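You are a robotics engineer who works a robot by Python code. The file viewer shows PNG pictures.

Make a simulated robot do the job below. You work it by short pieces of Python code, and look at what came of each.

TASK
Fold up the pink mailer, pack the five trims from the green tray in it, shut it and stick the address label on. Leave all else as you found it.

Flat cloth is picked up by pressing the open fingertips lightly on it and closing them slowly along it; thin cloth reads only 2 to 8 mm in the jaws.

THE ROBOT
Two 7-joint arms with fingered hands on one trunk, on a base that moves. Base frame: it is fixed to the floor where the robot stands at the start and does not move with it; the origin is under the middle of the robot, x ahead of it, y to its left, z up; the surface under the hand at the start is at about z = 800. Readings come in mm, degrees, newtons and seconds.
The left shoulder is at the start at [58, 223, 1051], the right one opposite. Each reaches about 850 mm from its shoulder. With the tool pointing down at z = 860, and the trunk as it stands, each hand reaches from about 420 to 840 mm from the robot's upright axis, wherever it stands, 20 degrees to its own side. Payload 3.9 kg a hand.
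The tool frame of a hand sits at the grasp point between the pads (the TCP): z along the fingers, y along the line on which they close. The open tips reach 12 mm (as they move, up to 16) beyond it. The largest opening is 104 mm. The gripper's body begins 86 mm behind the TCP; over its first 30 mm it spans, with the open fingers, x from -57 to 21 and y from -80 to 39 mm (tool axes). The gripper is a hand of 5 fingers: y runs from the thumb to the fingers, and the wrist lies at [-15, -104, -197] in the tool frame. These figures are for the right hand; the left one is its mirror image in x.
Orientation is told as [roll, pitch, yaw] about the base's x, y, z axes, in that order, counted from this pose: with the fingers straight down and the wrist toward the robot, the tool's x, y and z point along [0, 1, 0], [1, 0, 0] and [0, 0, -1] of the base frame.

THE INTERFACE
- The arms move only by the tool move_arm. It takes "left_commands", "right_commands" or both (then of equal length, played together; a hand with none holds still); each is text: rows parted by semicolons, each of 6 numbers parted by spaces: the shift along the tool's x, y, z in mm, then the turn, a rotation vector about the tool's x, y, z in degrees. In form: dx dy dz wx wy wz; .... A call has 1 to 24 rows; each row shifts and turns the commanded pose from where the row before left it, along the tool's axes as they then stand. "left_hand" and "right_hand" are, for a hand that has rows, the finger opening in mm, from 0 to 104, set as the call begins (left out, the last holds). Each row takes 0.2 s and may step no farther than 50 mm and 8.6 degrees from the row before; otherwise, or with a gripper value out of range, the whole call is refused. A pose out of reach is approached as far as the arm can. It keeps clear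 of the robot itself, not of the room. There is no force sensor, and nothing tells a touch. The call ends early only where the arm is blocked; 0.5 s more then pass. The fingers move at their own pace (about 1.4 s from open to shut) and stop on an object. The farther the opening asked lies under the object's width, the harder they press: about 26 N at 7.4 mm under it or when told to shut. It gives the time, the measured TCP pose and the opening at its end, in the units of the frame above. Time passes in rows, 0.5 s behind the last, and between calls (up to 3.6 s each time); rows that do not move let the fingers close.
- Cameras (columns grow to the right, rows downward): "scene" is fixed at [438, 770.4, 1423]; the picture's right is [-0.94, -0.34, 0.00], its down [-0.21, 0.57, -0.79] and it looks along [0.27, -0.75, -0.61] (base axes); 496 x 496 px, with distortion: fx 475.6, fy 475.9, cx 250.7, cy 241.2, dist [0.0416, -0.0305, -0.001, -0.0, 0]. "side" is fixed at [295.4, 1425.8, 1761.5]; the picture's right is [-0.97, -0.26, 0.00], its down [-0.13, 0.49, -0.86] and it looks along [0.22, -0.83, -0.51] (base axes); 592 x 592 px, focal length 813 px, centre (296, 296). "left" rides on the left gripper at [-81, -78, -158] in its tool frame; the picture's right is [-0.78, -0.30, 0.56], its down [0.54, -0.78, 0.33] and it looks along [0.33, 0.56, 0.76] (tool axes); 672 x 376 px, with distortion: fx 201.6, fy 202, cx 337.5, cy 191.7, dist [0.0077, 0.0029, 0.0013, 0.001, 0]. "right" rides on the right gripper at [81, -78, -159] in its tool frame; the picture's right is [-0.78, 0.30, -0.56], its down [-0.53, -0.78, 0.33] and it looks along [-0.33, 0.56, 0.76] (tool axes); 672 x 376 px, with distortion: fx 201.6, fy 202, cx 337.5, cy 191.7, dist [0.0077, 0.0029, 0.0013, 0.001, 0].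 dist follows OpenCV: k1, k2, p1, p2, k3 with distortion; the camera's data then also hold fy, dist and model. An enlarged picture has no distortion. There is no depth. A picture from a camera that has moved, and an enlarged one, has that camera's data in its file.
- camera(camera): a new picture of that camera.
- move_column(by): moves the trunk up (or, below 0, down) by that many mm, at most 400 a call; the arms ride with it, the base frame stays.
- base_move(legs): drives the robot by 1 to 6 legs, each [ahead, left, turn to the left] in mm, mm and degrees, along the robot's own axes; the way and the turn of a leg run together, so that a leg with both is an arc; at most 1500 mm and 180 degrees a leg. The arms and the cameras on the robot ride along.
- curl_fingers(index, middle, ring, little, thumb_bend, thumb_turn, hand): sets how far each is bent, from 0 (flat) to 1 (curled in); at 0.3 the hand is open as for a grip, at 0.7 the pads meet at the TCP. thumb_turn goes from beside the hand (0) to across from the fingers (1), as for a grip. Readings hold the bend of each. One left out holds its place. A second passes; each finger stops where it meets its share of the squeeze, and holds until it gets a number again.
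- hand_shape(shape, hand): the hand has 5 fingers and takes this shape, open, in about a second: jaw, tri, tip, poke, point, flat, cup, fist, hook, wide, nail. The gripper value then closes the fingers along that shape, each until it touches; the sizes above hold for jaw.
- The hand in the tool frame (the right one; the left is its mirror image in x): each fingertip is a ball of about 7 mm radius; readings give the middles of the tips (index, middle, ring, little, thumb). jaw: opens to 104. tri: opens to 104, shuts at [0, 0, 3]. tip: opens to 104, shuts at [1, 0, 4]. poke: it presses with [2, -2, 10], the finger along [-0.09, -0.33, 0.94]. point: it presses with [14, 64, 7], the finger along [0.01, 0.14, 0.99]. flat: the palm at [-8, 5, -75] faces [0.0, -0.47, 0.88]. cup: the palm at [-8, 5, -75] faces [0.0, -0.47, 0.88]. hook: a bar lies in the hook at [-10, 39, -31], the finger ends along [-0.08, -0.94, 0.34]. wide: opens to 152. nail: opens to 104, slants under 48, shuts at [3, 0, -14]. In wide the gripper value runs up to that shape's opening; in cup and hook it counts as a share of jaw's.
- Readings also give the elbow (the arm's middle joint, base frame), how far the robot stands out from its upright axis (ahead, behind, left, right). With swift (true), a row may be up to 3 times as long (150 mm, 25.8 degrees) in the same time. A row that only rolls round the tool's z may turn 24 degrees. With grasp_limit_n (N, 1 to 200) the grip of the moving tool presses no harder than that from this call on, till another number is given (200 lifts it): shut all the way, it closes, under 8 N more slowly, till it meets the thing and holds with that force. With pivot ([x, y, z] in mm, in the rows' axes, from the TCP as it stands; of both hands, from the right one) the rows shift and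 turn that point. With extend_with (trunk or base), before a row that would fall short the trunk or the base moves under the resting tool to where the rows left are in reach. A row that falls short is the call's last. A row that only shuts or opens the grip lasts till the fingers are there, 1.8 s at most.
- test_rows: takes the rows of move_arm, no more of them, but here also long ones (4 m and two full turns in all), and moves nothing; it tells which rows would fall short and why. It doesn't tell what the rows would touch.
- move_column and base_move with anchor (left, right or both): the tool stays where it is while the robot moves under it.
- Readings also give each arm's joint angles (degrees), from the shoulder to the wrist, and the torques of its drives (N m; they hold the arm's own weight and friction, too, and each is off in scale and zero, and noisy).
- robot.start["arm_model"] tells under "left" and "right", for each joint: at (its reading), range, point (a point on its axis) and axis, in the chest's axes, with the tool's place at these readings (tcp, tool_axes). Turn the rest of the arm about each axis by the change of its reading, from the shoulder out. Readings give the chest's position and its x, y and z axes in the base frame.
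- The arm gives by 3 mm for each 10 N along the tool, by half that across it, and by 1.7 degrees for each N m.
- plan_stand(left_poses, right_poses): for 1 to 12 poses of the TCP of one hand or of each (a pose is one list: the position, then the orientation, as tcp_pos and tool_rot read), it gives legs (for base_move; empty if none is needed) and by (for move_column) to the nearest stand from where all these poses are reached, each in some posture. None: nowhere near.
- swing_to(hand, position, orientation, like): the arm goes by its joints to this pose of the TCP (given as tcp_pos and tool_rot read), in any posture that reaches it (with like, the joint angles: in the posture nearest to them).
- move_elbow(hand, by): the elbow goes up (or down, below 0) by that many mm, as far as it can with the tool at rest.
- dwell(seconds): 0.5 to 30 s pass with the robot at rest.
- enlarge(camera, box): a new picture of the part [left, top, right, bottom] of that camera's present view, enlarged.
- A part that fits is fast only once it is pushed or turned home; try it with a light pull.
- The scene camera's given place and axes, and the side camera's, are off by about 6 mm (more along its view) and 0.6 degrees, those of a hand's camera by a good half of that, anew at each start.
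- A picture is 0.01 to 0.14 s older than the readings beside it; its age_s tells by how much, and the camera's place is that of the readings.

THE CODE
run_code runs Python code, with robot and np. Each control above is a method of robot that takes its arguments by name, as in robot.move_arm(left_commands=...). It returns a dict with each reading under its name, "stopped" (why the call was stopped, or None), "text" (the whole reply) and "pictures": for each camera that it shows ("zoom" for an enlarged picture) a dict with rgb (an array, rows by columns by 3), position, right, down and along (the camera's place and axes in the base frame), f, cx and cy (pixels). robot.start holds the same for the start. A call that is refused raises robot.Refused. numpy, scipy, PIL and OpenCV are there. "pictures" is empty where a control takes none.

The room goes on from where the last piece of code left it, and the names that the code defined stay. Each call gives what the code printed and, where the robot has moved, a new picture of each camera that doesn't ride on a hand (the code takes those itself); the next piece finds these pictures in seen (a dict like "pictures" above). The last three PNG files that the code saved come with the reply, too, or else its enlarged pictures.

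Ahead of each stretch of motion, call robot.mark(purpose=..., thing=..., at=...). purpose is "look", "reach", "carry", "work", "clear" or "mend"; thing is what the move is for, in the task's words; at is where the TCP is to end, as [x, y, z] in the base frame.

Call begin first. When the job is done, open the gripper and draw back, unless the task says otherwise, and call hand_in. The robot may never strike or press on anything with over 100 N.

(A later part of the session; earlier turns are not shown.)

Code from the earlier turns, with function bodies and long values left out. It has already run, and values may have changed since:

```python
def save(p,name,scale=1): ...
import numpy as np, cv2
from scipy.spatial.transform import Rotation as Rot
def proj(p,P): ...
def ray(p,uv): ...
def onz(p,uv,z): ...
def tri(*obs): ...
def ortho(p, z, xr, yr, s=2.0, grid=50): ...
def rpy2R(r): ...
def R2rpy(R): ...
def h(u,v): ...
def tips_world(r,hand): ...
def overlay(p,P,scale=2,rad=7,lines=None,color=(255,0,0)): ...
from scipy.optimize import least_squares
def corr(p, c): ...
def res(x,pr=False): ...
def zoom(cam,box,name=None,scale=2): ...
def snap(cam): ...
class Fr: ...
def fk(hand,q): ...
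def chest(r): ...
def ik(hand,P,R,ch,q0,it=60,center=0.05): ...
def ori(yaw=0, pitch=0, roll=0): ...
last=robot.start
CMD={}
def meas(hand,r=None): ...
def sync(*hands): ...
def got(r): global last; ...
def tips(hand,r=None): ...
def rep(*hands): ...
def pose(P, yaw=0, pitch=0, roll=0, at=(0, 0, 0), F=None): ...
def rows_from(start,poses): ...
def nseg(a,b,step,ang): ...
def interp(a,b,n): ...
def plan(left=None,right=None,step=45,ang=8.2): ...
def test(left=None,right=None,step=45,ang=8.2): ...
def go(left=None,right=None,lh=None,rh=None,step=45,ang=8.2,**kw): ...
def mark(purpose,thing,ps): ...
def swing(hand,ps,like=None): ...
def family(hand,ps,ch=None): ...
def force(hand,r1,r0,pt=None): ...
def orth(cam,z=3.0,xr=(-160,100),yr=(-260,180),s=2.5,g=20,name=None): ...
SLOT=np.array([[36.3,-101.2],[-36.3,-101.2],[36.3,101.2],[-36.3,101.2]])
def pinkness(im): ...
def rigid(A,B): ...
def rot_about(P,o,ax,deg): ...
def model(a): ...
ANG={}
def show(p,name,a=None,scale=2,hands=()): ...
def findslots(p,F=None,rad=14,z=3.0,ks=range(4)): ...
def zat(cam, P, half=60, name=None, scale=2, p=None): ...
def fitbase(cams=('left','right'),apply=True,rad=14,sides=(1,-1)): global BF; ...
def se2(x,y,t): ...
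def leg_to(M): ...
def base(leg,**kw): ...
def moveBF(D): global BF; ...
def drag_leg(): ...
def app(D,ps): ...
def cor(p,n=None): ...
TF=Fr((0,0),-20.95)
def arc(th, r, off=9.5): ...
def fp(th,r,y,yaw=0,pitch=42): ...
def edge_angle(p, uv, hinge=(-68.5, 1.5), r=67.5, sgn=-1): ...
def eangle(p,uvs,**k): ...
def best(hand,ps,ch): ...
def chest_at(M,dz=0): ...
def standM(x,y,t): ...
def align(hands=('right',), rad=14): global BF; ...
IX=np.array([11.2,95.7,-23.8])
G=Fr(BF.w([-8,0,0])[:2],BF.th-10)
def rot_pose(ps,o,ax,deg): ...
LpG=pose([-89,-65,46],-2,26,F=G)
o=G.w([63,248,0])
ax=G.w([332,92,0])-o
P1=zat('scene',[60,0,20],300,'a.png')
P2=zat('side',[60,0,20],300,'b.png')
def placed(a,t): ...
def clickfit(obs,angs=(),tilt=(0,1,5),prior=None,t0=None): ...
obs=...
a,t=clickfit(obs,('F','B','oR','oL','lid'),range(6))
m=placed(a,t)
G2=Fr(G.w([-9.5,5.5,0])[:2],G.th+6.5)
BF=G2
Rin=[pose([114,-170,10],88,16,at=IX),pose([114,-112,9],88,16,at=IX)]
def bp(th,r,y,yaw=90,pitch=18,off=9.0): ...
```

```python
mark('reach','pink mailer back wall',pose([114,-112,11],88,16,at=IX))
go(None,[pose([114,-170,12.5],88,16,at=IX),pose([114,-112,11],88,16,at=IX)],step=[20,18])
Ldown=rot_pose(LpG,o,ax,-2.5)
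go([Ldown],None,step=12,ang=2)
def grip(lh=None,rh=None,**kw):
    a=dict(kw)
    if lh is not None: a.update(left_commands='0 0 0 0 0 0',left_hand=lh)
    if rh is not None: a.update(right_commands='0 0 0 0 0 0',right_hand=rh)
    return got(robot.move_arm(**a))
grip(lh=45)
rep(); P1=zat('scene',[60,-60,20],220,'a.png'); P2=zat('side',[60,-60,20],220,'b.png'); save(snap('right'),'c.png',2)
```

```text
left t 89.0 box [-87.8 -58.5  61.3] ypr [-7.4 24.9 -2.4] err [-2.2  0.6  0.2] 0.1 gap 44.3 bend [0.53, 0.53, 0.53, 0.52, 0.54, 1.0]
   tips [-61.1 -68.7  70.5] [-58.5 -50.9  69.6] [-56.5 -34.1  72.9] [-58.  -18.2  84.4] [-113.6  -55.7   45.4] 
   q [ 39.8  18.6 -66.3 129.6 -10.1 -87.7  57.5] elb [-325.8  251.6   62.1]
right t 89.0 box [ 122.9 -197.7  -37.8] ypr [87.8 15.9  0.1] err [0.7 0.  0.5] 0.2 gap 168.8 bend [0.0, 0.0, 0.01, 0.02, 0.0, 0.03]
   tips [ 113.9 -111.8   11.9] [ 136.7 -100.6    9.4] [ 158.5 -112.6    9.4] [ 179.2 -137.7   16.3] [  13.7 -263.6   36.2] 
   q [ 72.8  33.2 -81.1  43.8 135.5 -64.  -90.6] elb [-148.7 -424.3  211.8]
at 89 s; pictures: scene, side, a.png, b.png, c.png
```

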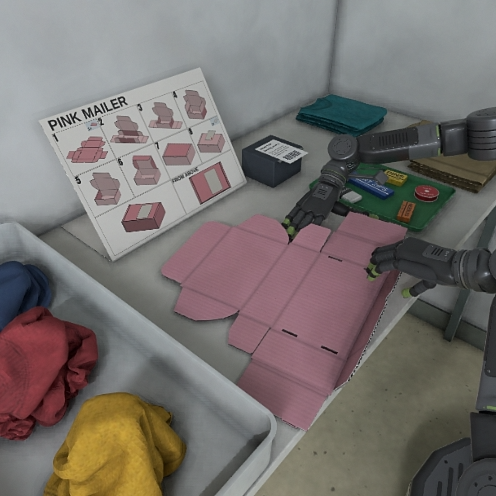

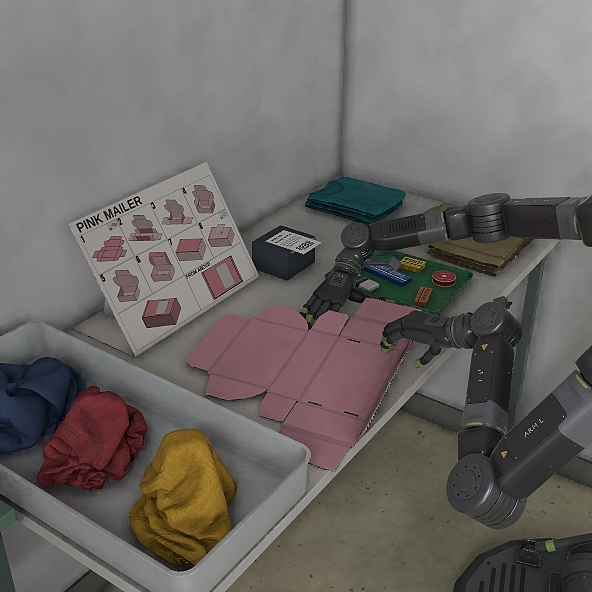

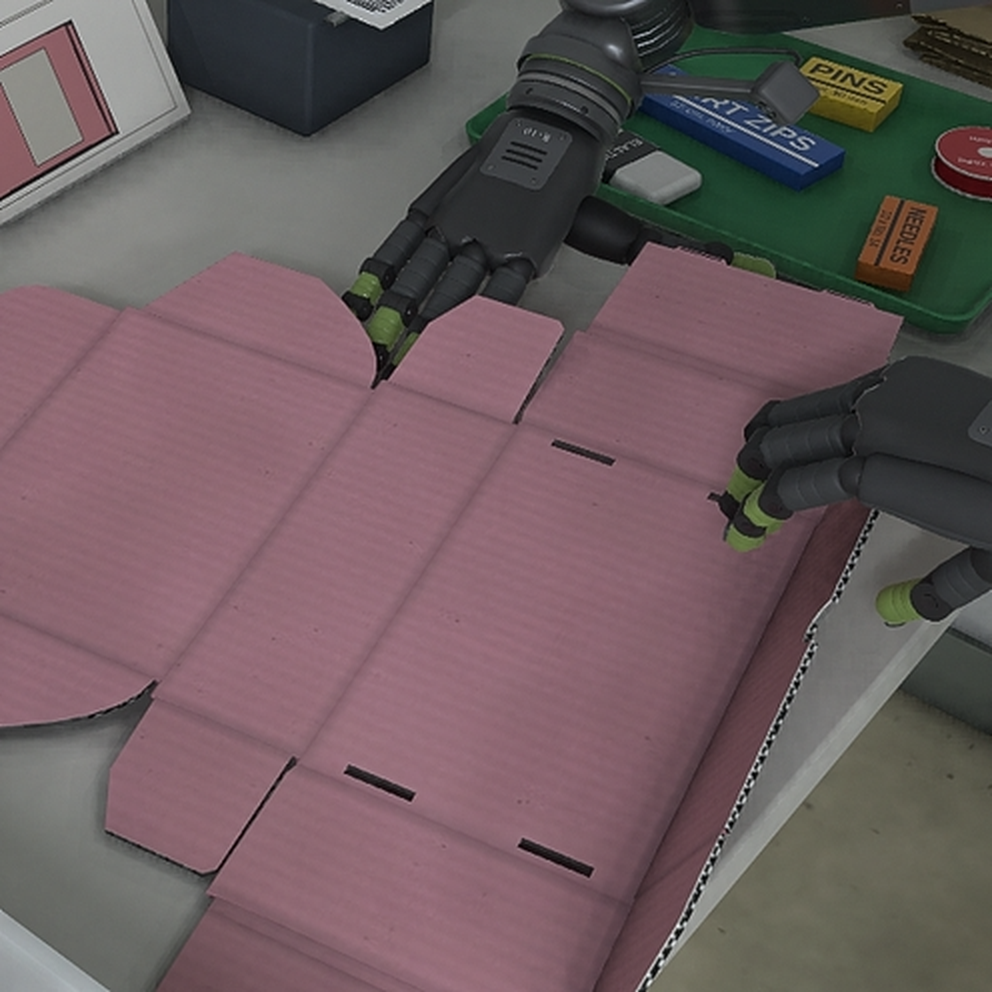

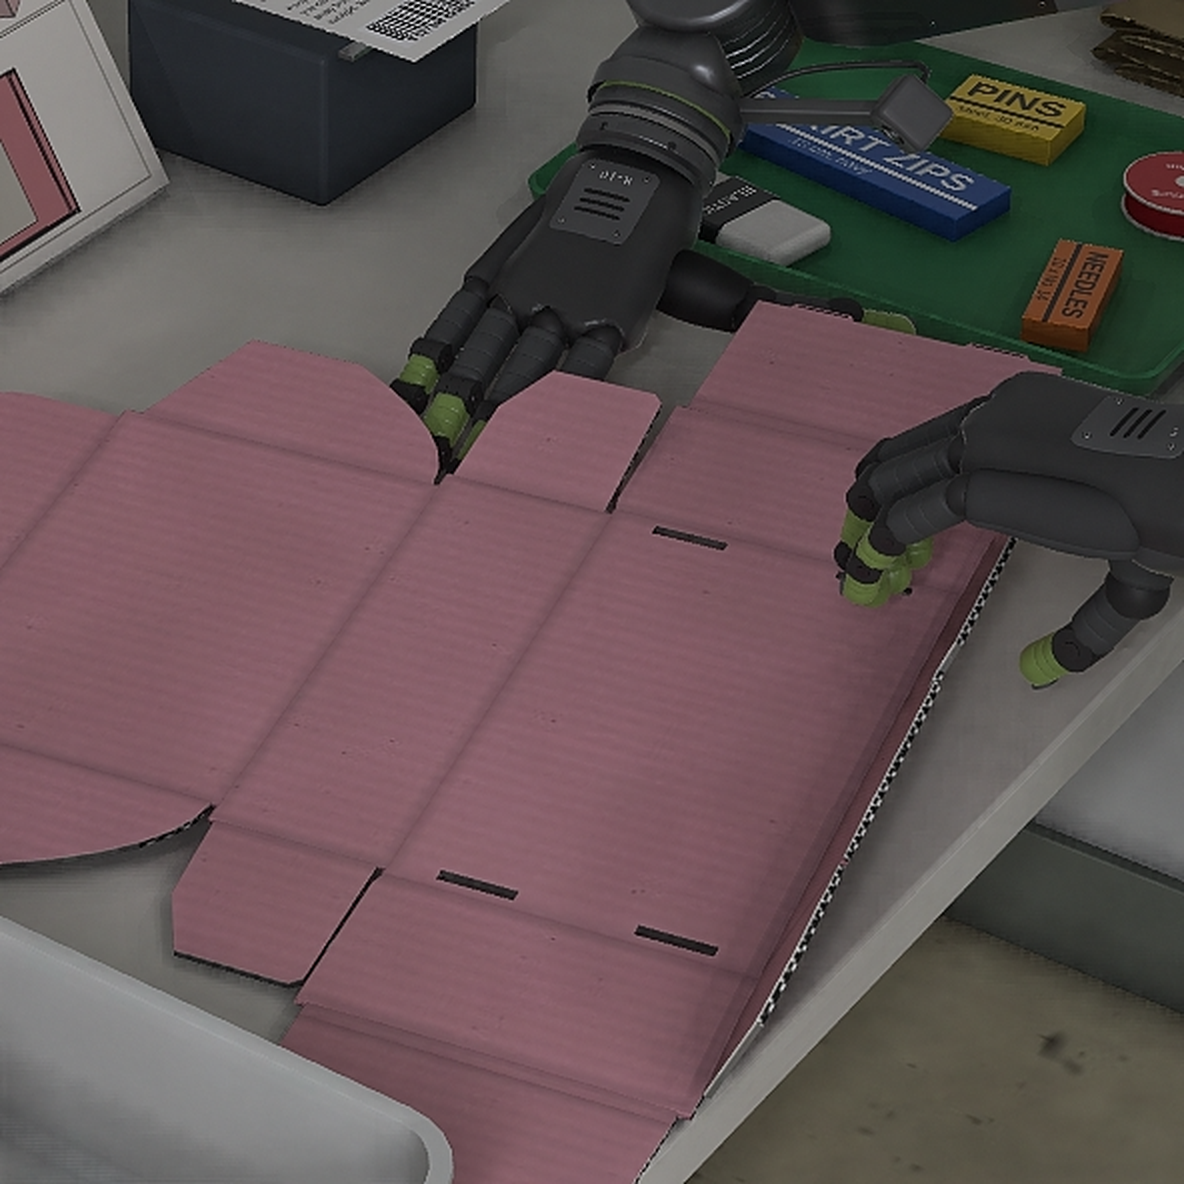

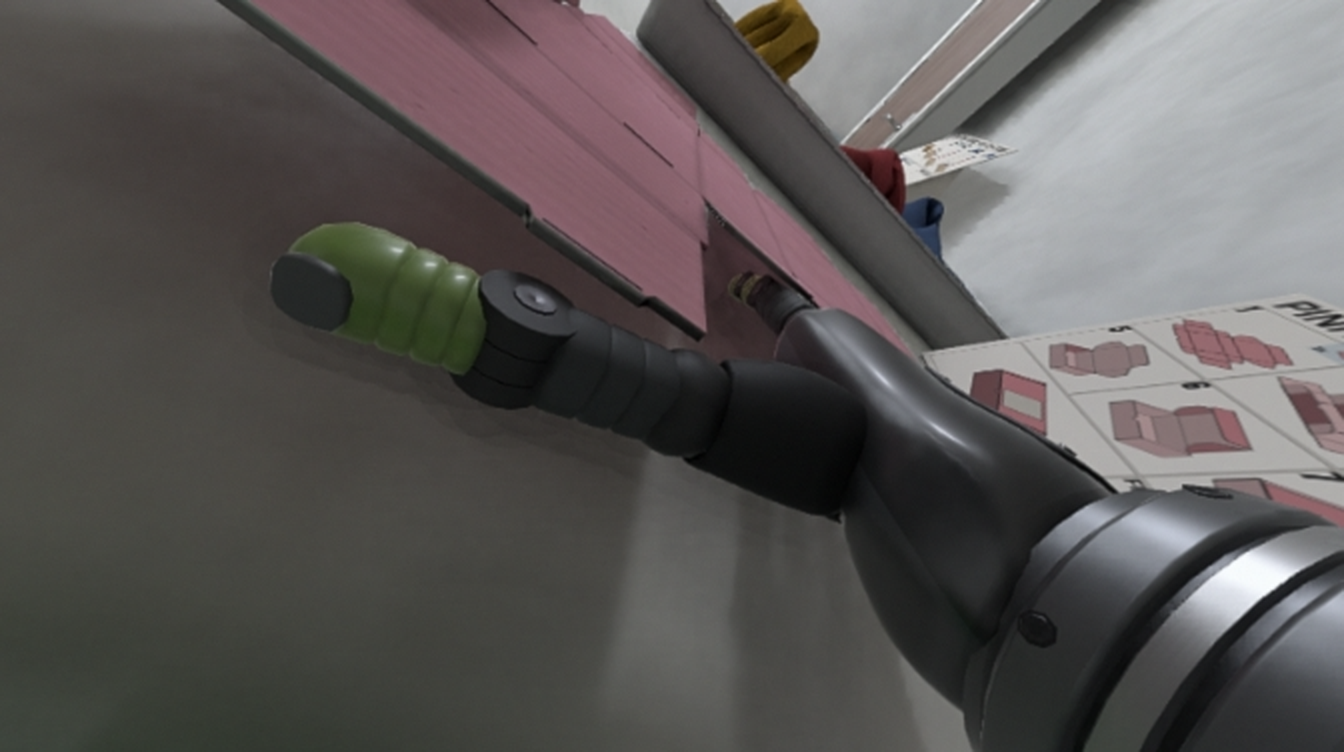

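```python
MW=np.array([11.2,84,-13.1])
def lhold(z,x=8,y=-72,yaw=-20,pitch=-3,roll=4): return pose([x,y,z],yaw,pitch,roll,at=MW)
Lw=[pose([-80,-57,66],-12,14),lhold(60),lhold(32),lhold(-9)]
print(BF.l(lhold(0)[0]+lhold(0)[1]@[-5.7,82.9,-14.9]),best('left',lhold(0),chest(last))[1:4]); test(Lw)
```

```text
[  1.2 -87.6   0.7] (array([ 60.,  19., -75., 111.,  29., -85.,  52.]), np.float64(0.0), 30)
every row is in reach
left fingertips at the last pose, as now bent (base frame): [[448.0, 77.0, 775.0], [456.0, 92.0, 776.0], [466.0, 106.0, 781.0], [475.0, 117.0, 794.0], [399.0, 114.0, 779.0]]
at 89 s; pictures: scene, side
```

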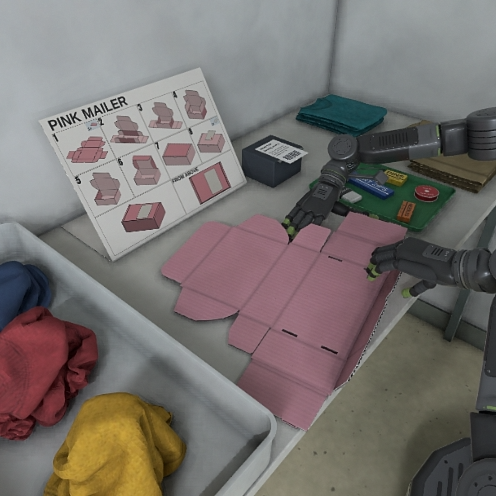

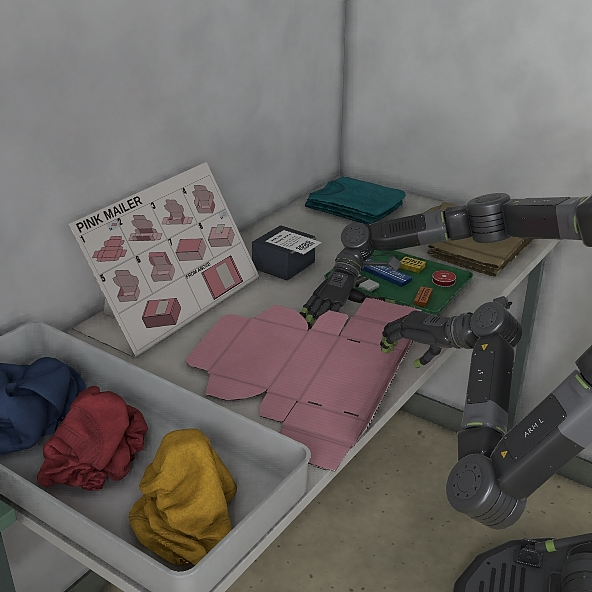

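```python
mark('work','pink mailer back wall',lhold(9))
go(Lw[:3],None,lh=152,step=12,ang=4.5)
go([lhold(12),lhold(-9)],[pose([114,-108,11],88,16,at=IX),pose([115,-97,13],88,16,at=IX)],step=8)
rep(); fitbase(('scene','side','left'),rad=16)
ANG.update(F=62,B=22); P1=zat('scene',[60,-60,20],220); show(P1,'a.png'); show(snap('left'),'b.png'); save(snap('right'),'c.png',2)
```

```text
left t 93.3 box [-75.1 -53.1  -7.3] ypr [-19.3   0.8   4.2] err [-0.1 -0.4 11.1] 3.9 gap 152.1 bend [0.13, 0.14, 0.13, 0.01, 0.0, 1.0]
   tips [  1.  -86.4   8.1] [ 10.1 -70.3  10.6] [ 13.1 -55.5  13.6] [  9.2 -38.7  33.1] [-155.7  -26.5    6.2] 
   q [ 46.3  15.8 -62.7 113.3  17.6 -89.1  41.6] elb [-292.1  242.    81.1]
right t 93.3 box [ 122.  -186.6  -38.7] ypr [87.6 16.   0.5] err [-1.2 -3.8 -2.4] 0.5 gap 168.7 bend [0.02, 0.0, 0.03, 0.02, 0.0, 0.06]
   tips [ 114.5 -102.5    8.6] [137.8 -90.9   7.9] [ 157.9 -102.5    7.5] [ 178.7 -126.8   15.1] [  14.5 -253.1   33.8] 
   q [ 72.6  31.6 -80.8  42.7 135.  -63.8 -90. ] elb [-148.3 -417.6  209.4]
   scene 2 -6.5 10.7 0.9
   scene 3 -6.2 6.3 0.89
   side 2 -6.8 11.0 0.9
   side 3 -6.8 6.7 0.9
   side 1 6.2 6.3 0.9
shift [-0.3  8.8] turn 3.58 resid 0.4
BF [511.7 142.8 799. ] -7.43
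at 94 s; pictures: scene, side, a.png, b.png, c.png
```

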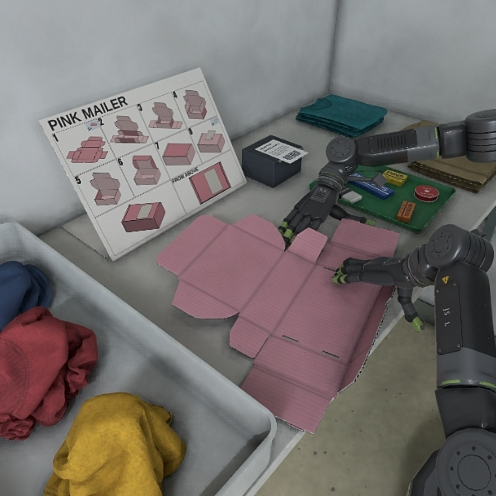

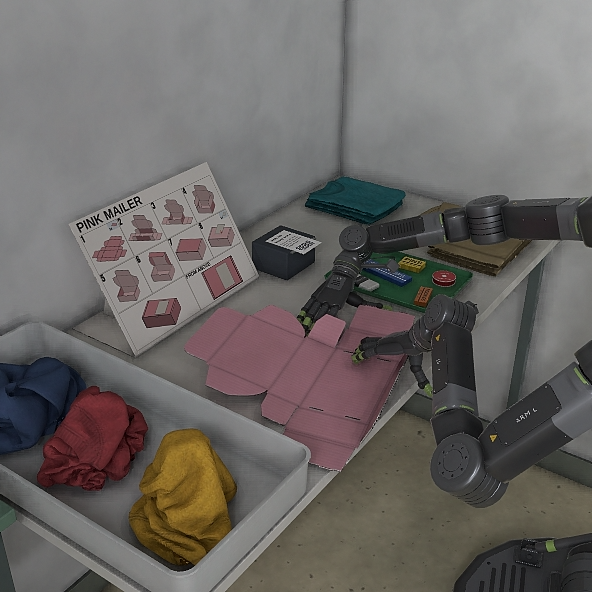

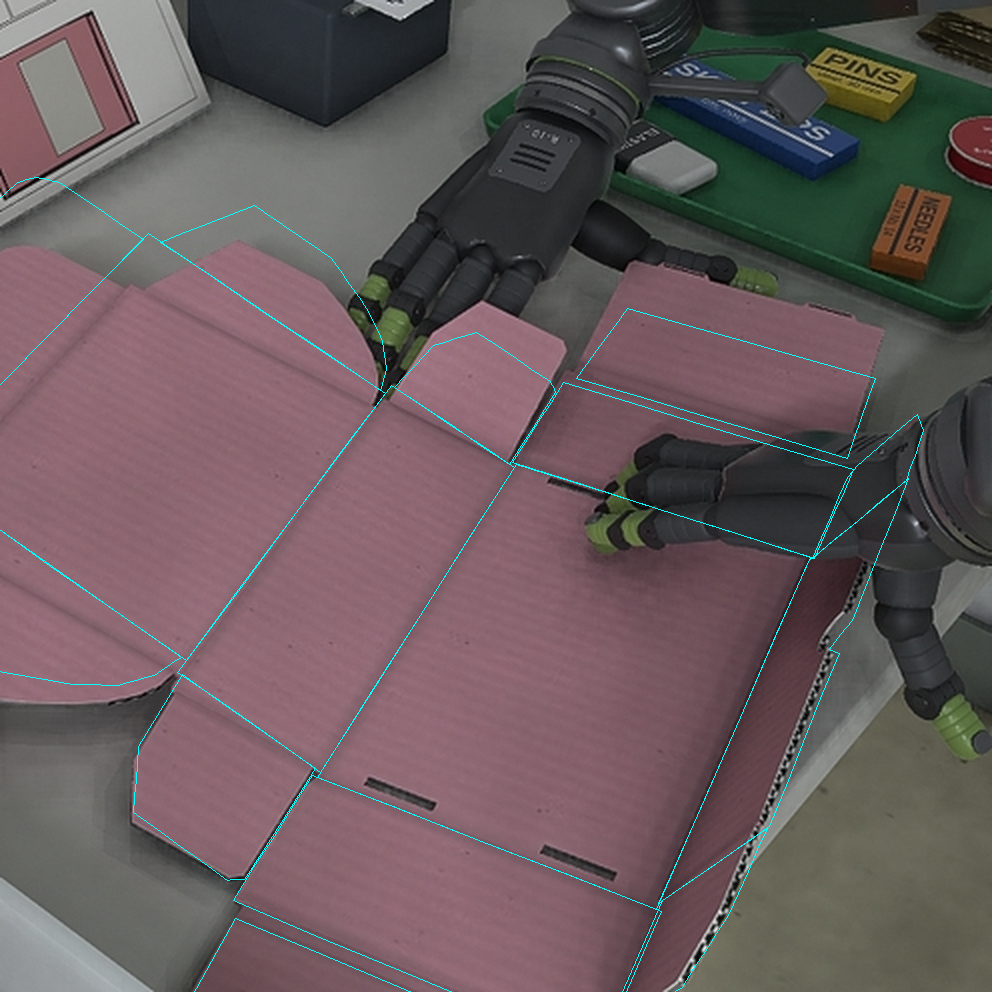

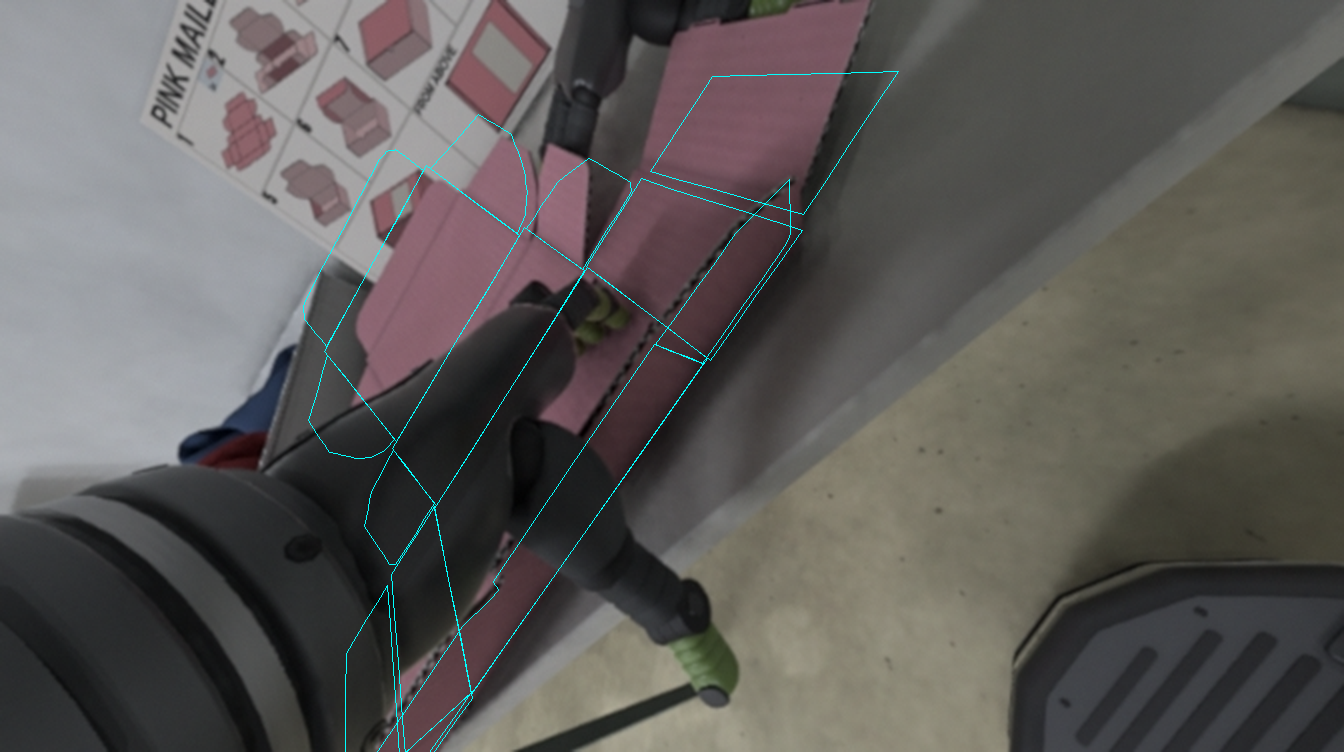

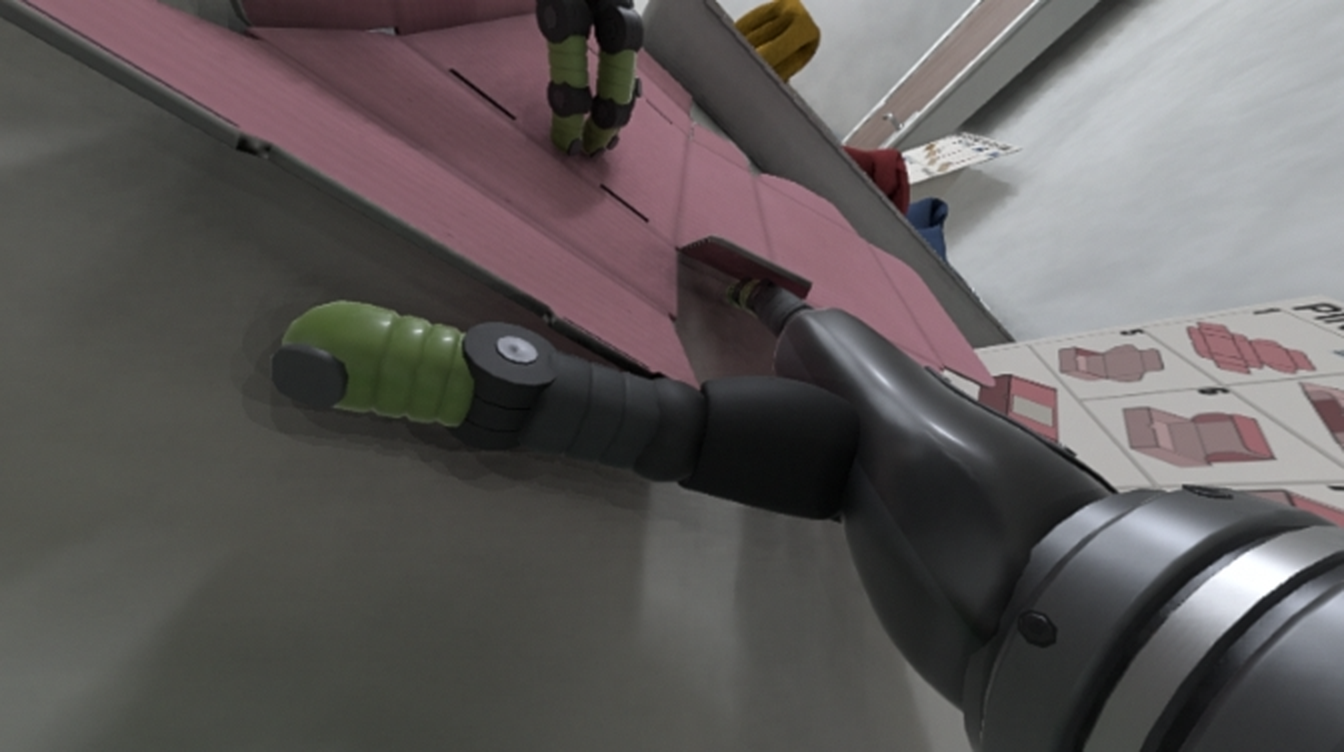

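```python
rep('right')
mark('mend','pink mailer side wall',pose([112,-122,13],88,16,at=IX))
W=[pose([112,-122,13],88,16,at=IX)]
test(right=W+[bp(35,56,-105,88,16),bp(45,56,-90,88,18),bp(65,56,-88,92,20),bp(90,56,-86,95,22),bp(130,56,-86,92,18)])
go(None,W,step=6,ang=2)
rep('right'); P1=zat('scene',[60,-60,20],220); show(P1,'a.png'); save(snap('right'),'c.png',2)
```

```text
right t 93.3 box [ 109.8 -202.6  -38.7] ypr [84.  16.   0.5] err [-1.5 -3.8 -2.4] 0.5 gap 168.7 bend [0.02, 0.0, 0.03, 0.02, 0.0, 0.06]
   tips [ 107.5 -118.2    8.6] [ 131.6 -108.1    7.9] [ 150.9 -120.9    7.5] [ 170.1 -146.4   15.1] [  -1.7 -262.3   33.8] 
   q [ 72.6  31.6 -80.8  42.7 135.  -63.8 -90. ] elb [-174.4 -416.3  209.4]
every row is in reach
right fingertips at the last pose, as now bent (base frame): [[541.0, 52.0, 847.0], [563.0, 61.0, 846.0], [583.0, 49.0, 847.0], [603.0, 24.0, 853.0], [433.0, -98.0, 854.0]]
right t 94.7 box [ 118.3 -207.8  -36.4] ypr [88.1 15.5 -0.2] err [-1.9 -0.  -0.1] 0.5 gap 168.0 bend [0.01, 0.0, 0.04, 0.02, 0.02, 0.0]
   tips [ 110.1 -121.6   11. ] [ 133.1 -111.6    9.5] [ 153.1 -123.5    7.9] [ 174.1 -147.1   17.5] [   8.4 -271.6   38.6] 
   q [ 74.1  26.5 -80.1  31.6 134.9 -71.4 -96.3] elb [-160.5 -388.   210.1]
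at 95 s; pictures: scene, side, a.png, c.png
```

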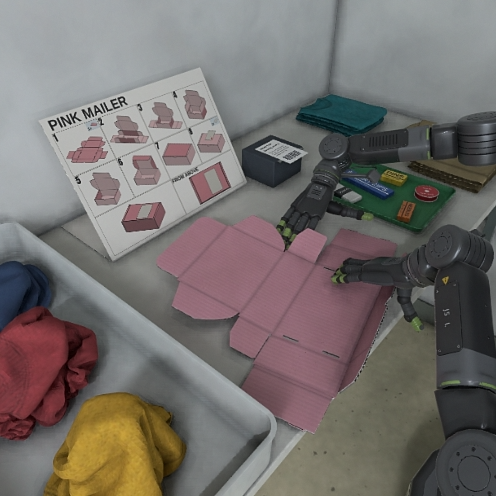

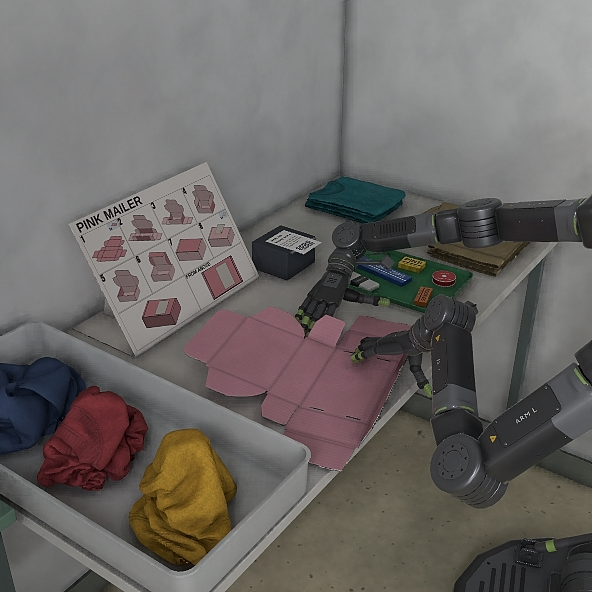

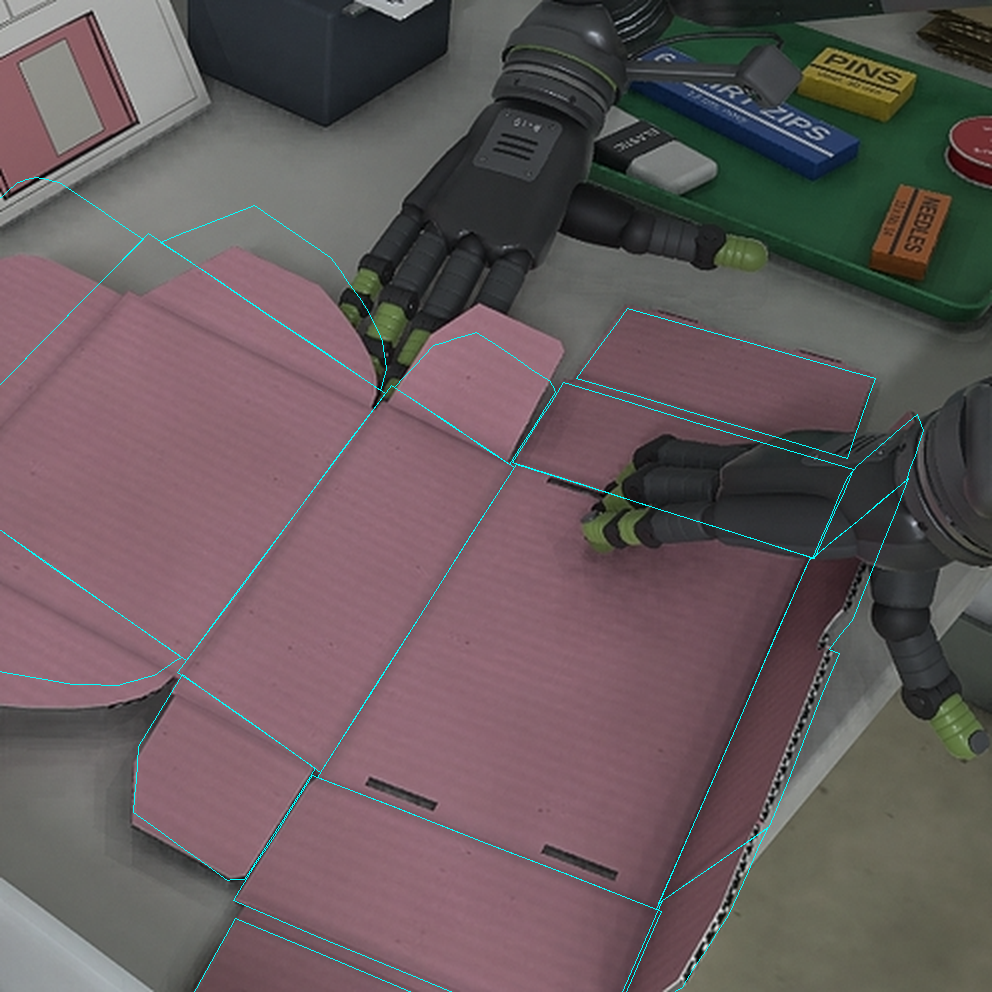

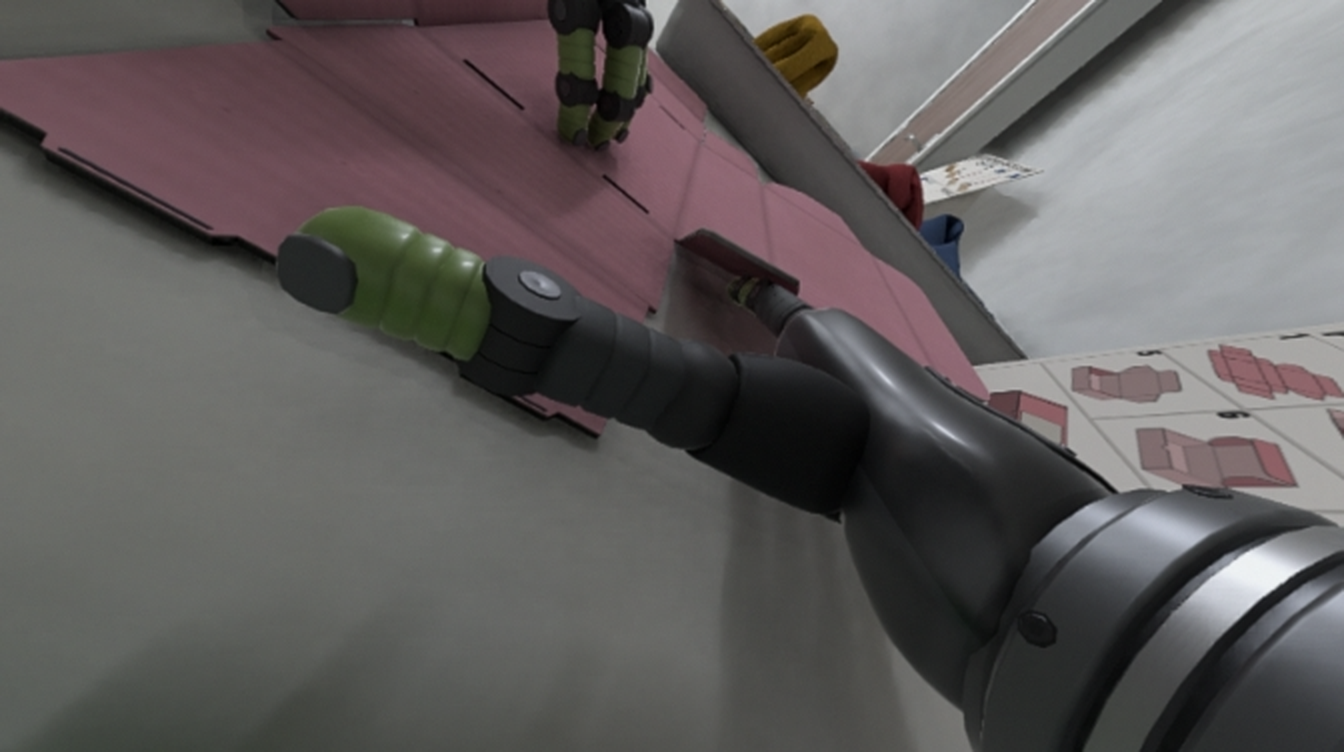

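```python
mark('work','pink mailer back wall',bp(55,56,-88,88,18))
go([lhold(-13,F=None) if False else (CMD['left'][0]+[0,0,-4],CMD['left'][1])],[pose([120,-108,11.5],86,16,at=IX),pose([122,-90,12.5],85,16,at=IX),bp(32,56,-88,86,17),bp(44,56,-88,87,18),bp(55,56,-88,88,18)],step=10)
rep(); fitbase(('scene','side'),rad=16)
ANG.update(B=55); P1=zat('scene',[60,-20,60],260); show(P1,'a.png'); save(snap('right'),'c.png',2)
```

```text
left t 96.8 box [-74.1 -55.6  -7.9] ypr [-22.2   2.1   4.3] err [ 4.4  1.1 14.5] 5.3 gap 151.6 bend [0.14, 0.16, 0.13, 0.0, 0.0, 1.0]
   tips [ -1.8 -92.6   9.2] [  6.3 -76.7  10.1] [ 13.4 -62.3  14.9] [ 12.3 -44.3  35. ] [-153.5  -24.8    3.7] 
   q [ 46.   16.  -62.8 113.5  16.1 -88.4  42.2] elb [-277.7  249.3   82.1]
right t 96.8 box [ 115.7 -173.   -12.1] ypr [87.3 17.2 -0. ] err [-0.6 -1.  -2.1] 1.0 gap 167.9 bend [0.08, 0.01, 0.02, 0.02, 0.0, 0.01]
   tips [111.6 -92.9  29.4] [129.7 -79.4  34.2] [151.8 -91.   37.6] [ 172.4 -114.7   43.5] [   5.5 -238.6   60.4] 
   q [ 75.8  28.9 -81.9  41.8 136.  -65.8 -89.5] elb [-164.6 -400.9  218.7]
too few slots
at 97 s; pictures: scene, side, a.png, c.png
```

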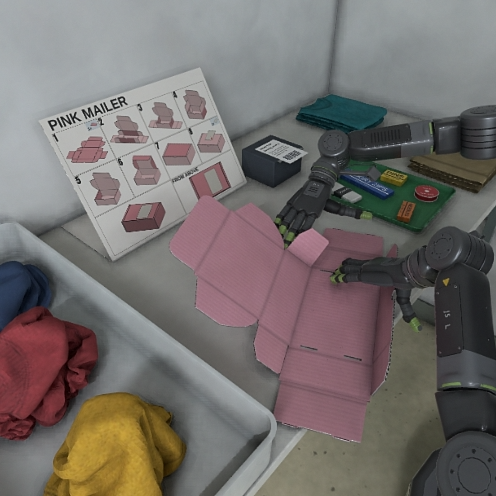

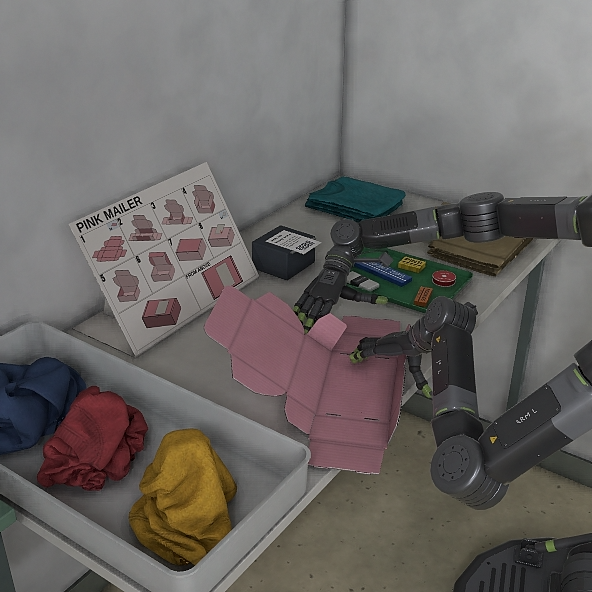

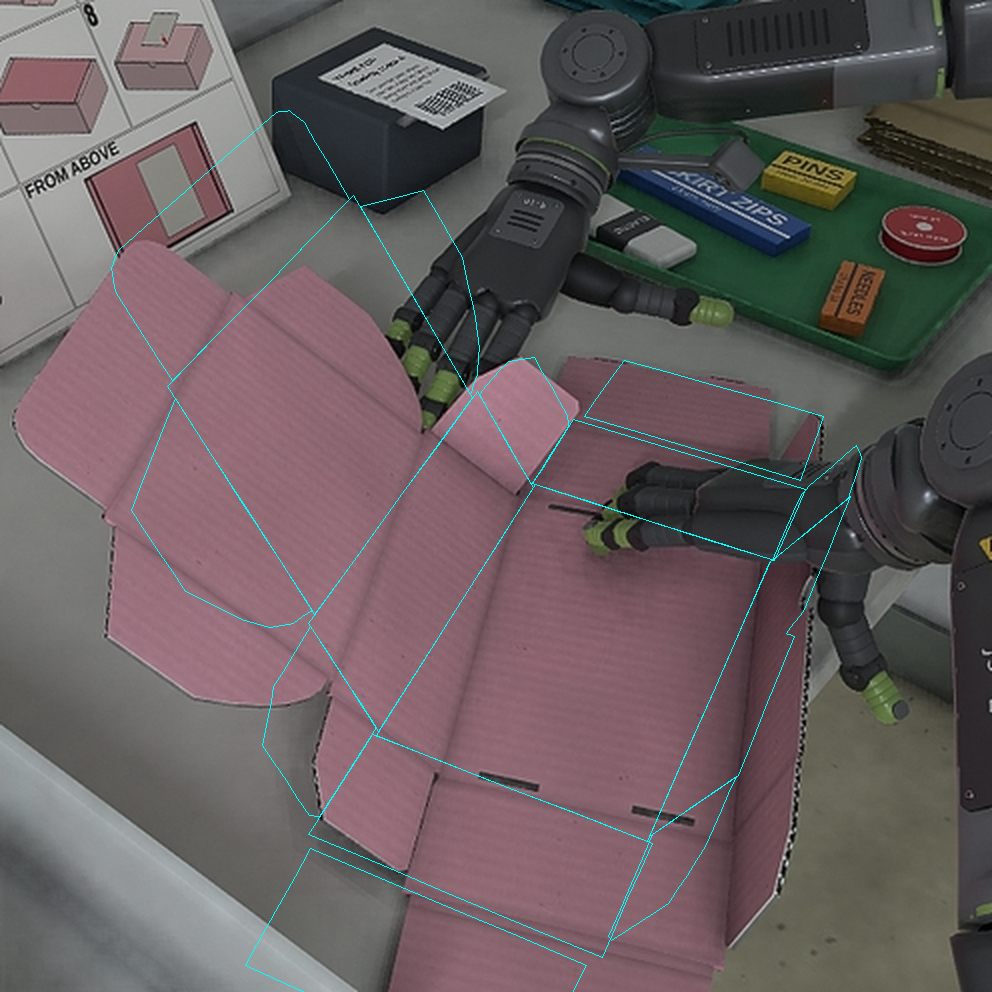

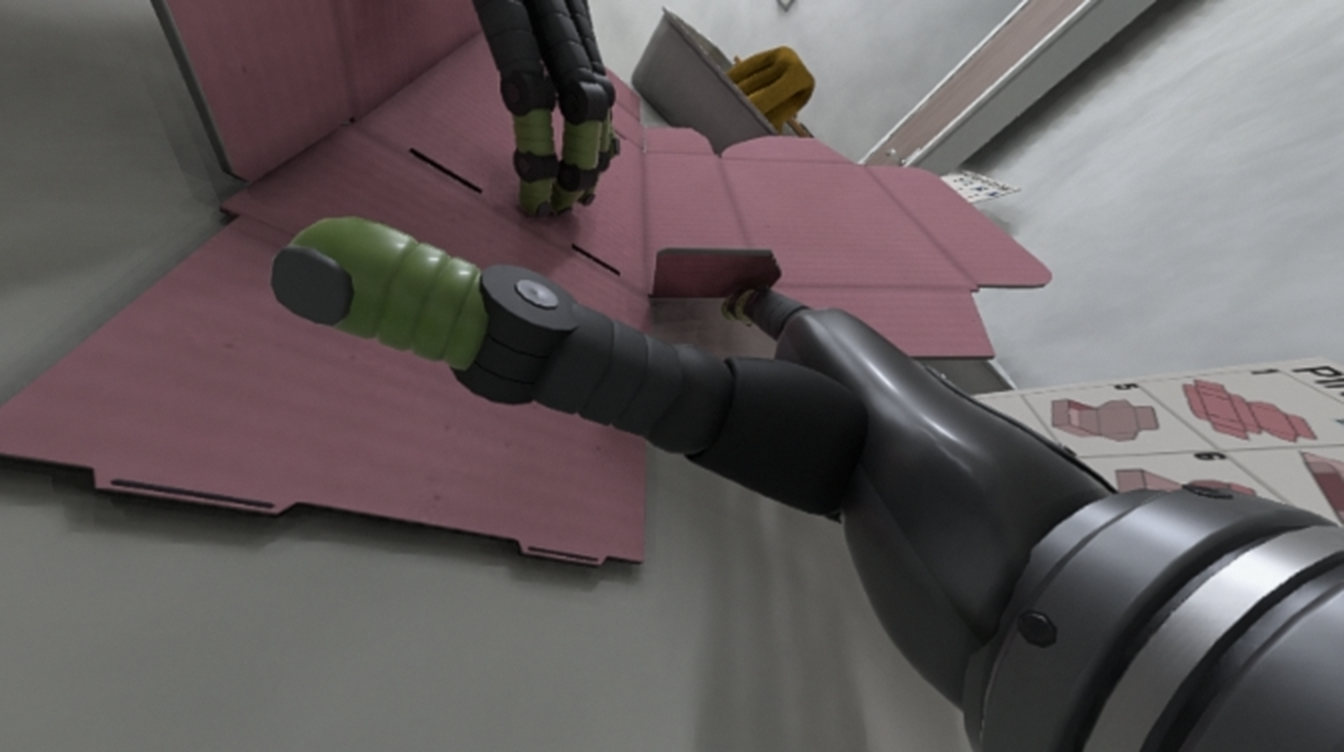

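```python
ANG.update(B=40,eBR=40)
obs=[(P1,508,781,'slot',2),(P1,663,816,'slot',3),(P1,568,356,'iR',2),(P1,770,388,'iR',1),(P1,104,517,'lid',2),(P1,231,292,'lid',1),(P1,305,265,'dR',5),(P1,105,635,'dL',5),(P1,322,822,'eBL',3),(P1,521,357,'eBR',3),(P1,579,405,'eBR',2),(P1,779,893,'eFL',3),(P1,403,890,'oL',2),(P1,724,968,'oL',1)]
a,t=clickfit(obs,('F','B','lid','eBR','dR'),(0,1,5))
def adopt(a,t):
    global BF
    ANG.update({k:float(v) for k,v in a.items()}); BF=Fr(BF.w([t[0],t[1],0])[:2],BF.th+t[5]); print('BF',BF.c,round(BF.th,1),'TF',TF.l(BF.c))
adopt(a,t); fitbase(('scene','side','right')); rep()
show(P1,'a.png'); P2=zat('side',[60,-90,30],110); show(P2,'b.png',hands=('left','right')); zat('right',[110,-105,35],45,'c.png')
```

```text
pose [-14.5  -3.    0.    0.    0.   11.4] {'F': 71.6, 'B': 33.1, 'lid': 2.2, 'eBR': 65.4, 'dR': 2.5} resid [0.3 0.6 1.4 1.8 0.7 0.9 0.2 1.9 1.3 0.9 1.7 0.3 0.4 1.1]
BF [496.9 141.7 799. ] 4.0 TF [413.3 310.    0. ]
   scene 2 -0.2 1.7 0.96
   scene 3 0.2 2.0 0.96
   side 2 -0.2 2.0 0.95
   side 3 -0.2 2.7 0.95
   side 1 -1.2 1.7 0.94
   right 0 -0.8 1.3 0.91
   right 1 -0.5 2.0 0.94
shift [-0.5  1.9] turn -0.23 resid 0.6
BF [496.3 143.6 799. ] 3.79
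left t 96.8 box [-68.2 -41.9  -7.9] ypr [-33.4   2.1   4.3] err [ 4.5  0.2 14.5] 5.3 gap 151.6 bend [0.14, 0.16, 0.13, 0.0, 0.0, 1.0]
   tips [ -4.5 -92.2   9.2] [  6.6 -78.2  10.1] [ 16.3 -65.5  14.9] [ 18.7 -47.7  35. ] [-140.1    3.7    3.7] 
   q [ 46.   16.  -62.8 113.5  16.1 -88.4  42.2] elb [-208.6  296.8   82.1]
right t 96.8 box [  95.1 -194.   -12.1] ypr [76.1 17.2 -0. ] err [-0.8 -0.9 -2.1] 1.0 gap 167.9 bend [0.08, 0.01, 0.02, 0.02, 0.0, 0.01]
   tips [ 106.7 -114.7   29.4] [ 127.  -104.8   34.2] [ 146.5 -120.5   37.6] [ 162.  -147.8   43.5] [ -25.7 -236.8   60.4] 
   q [ 75.8  28.9 -81.9  41.8 136.  -65.8 -89.5] elb [-224.2 -363.   218.7]
at 97 s; pictures: a.png, b.png, c.png
```

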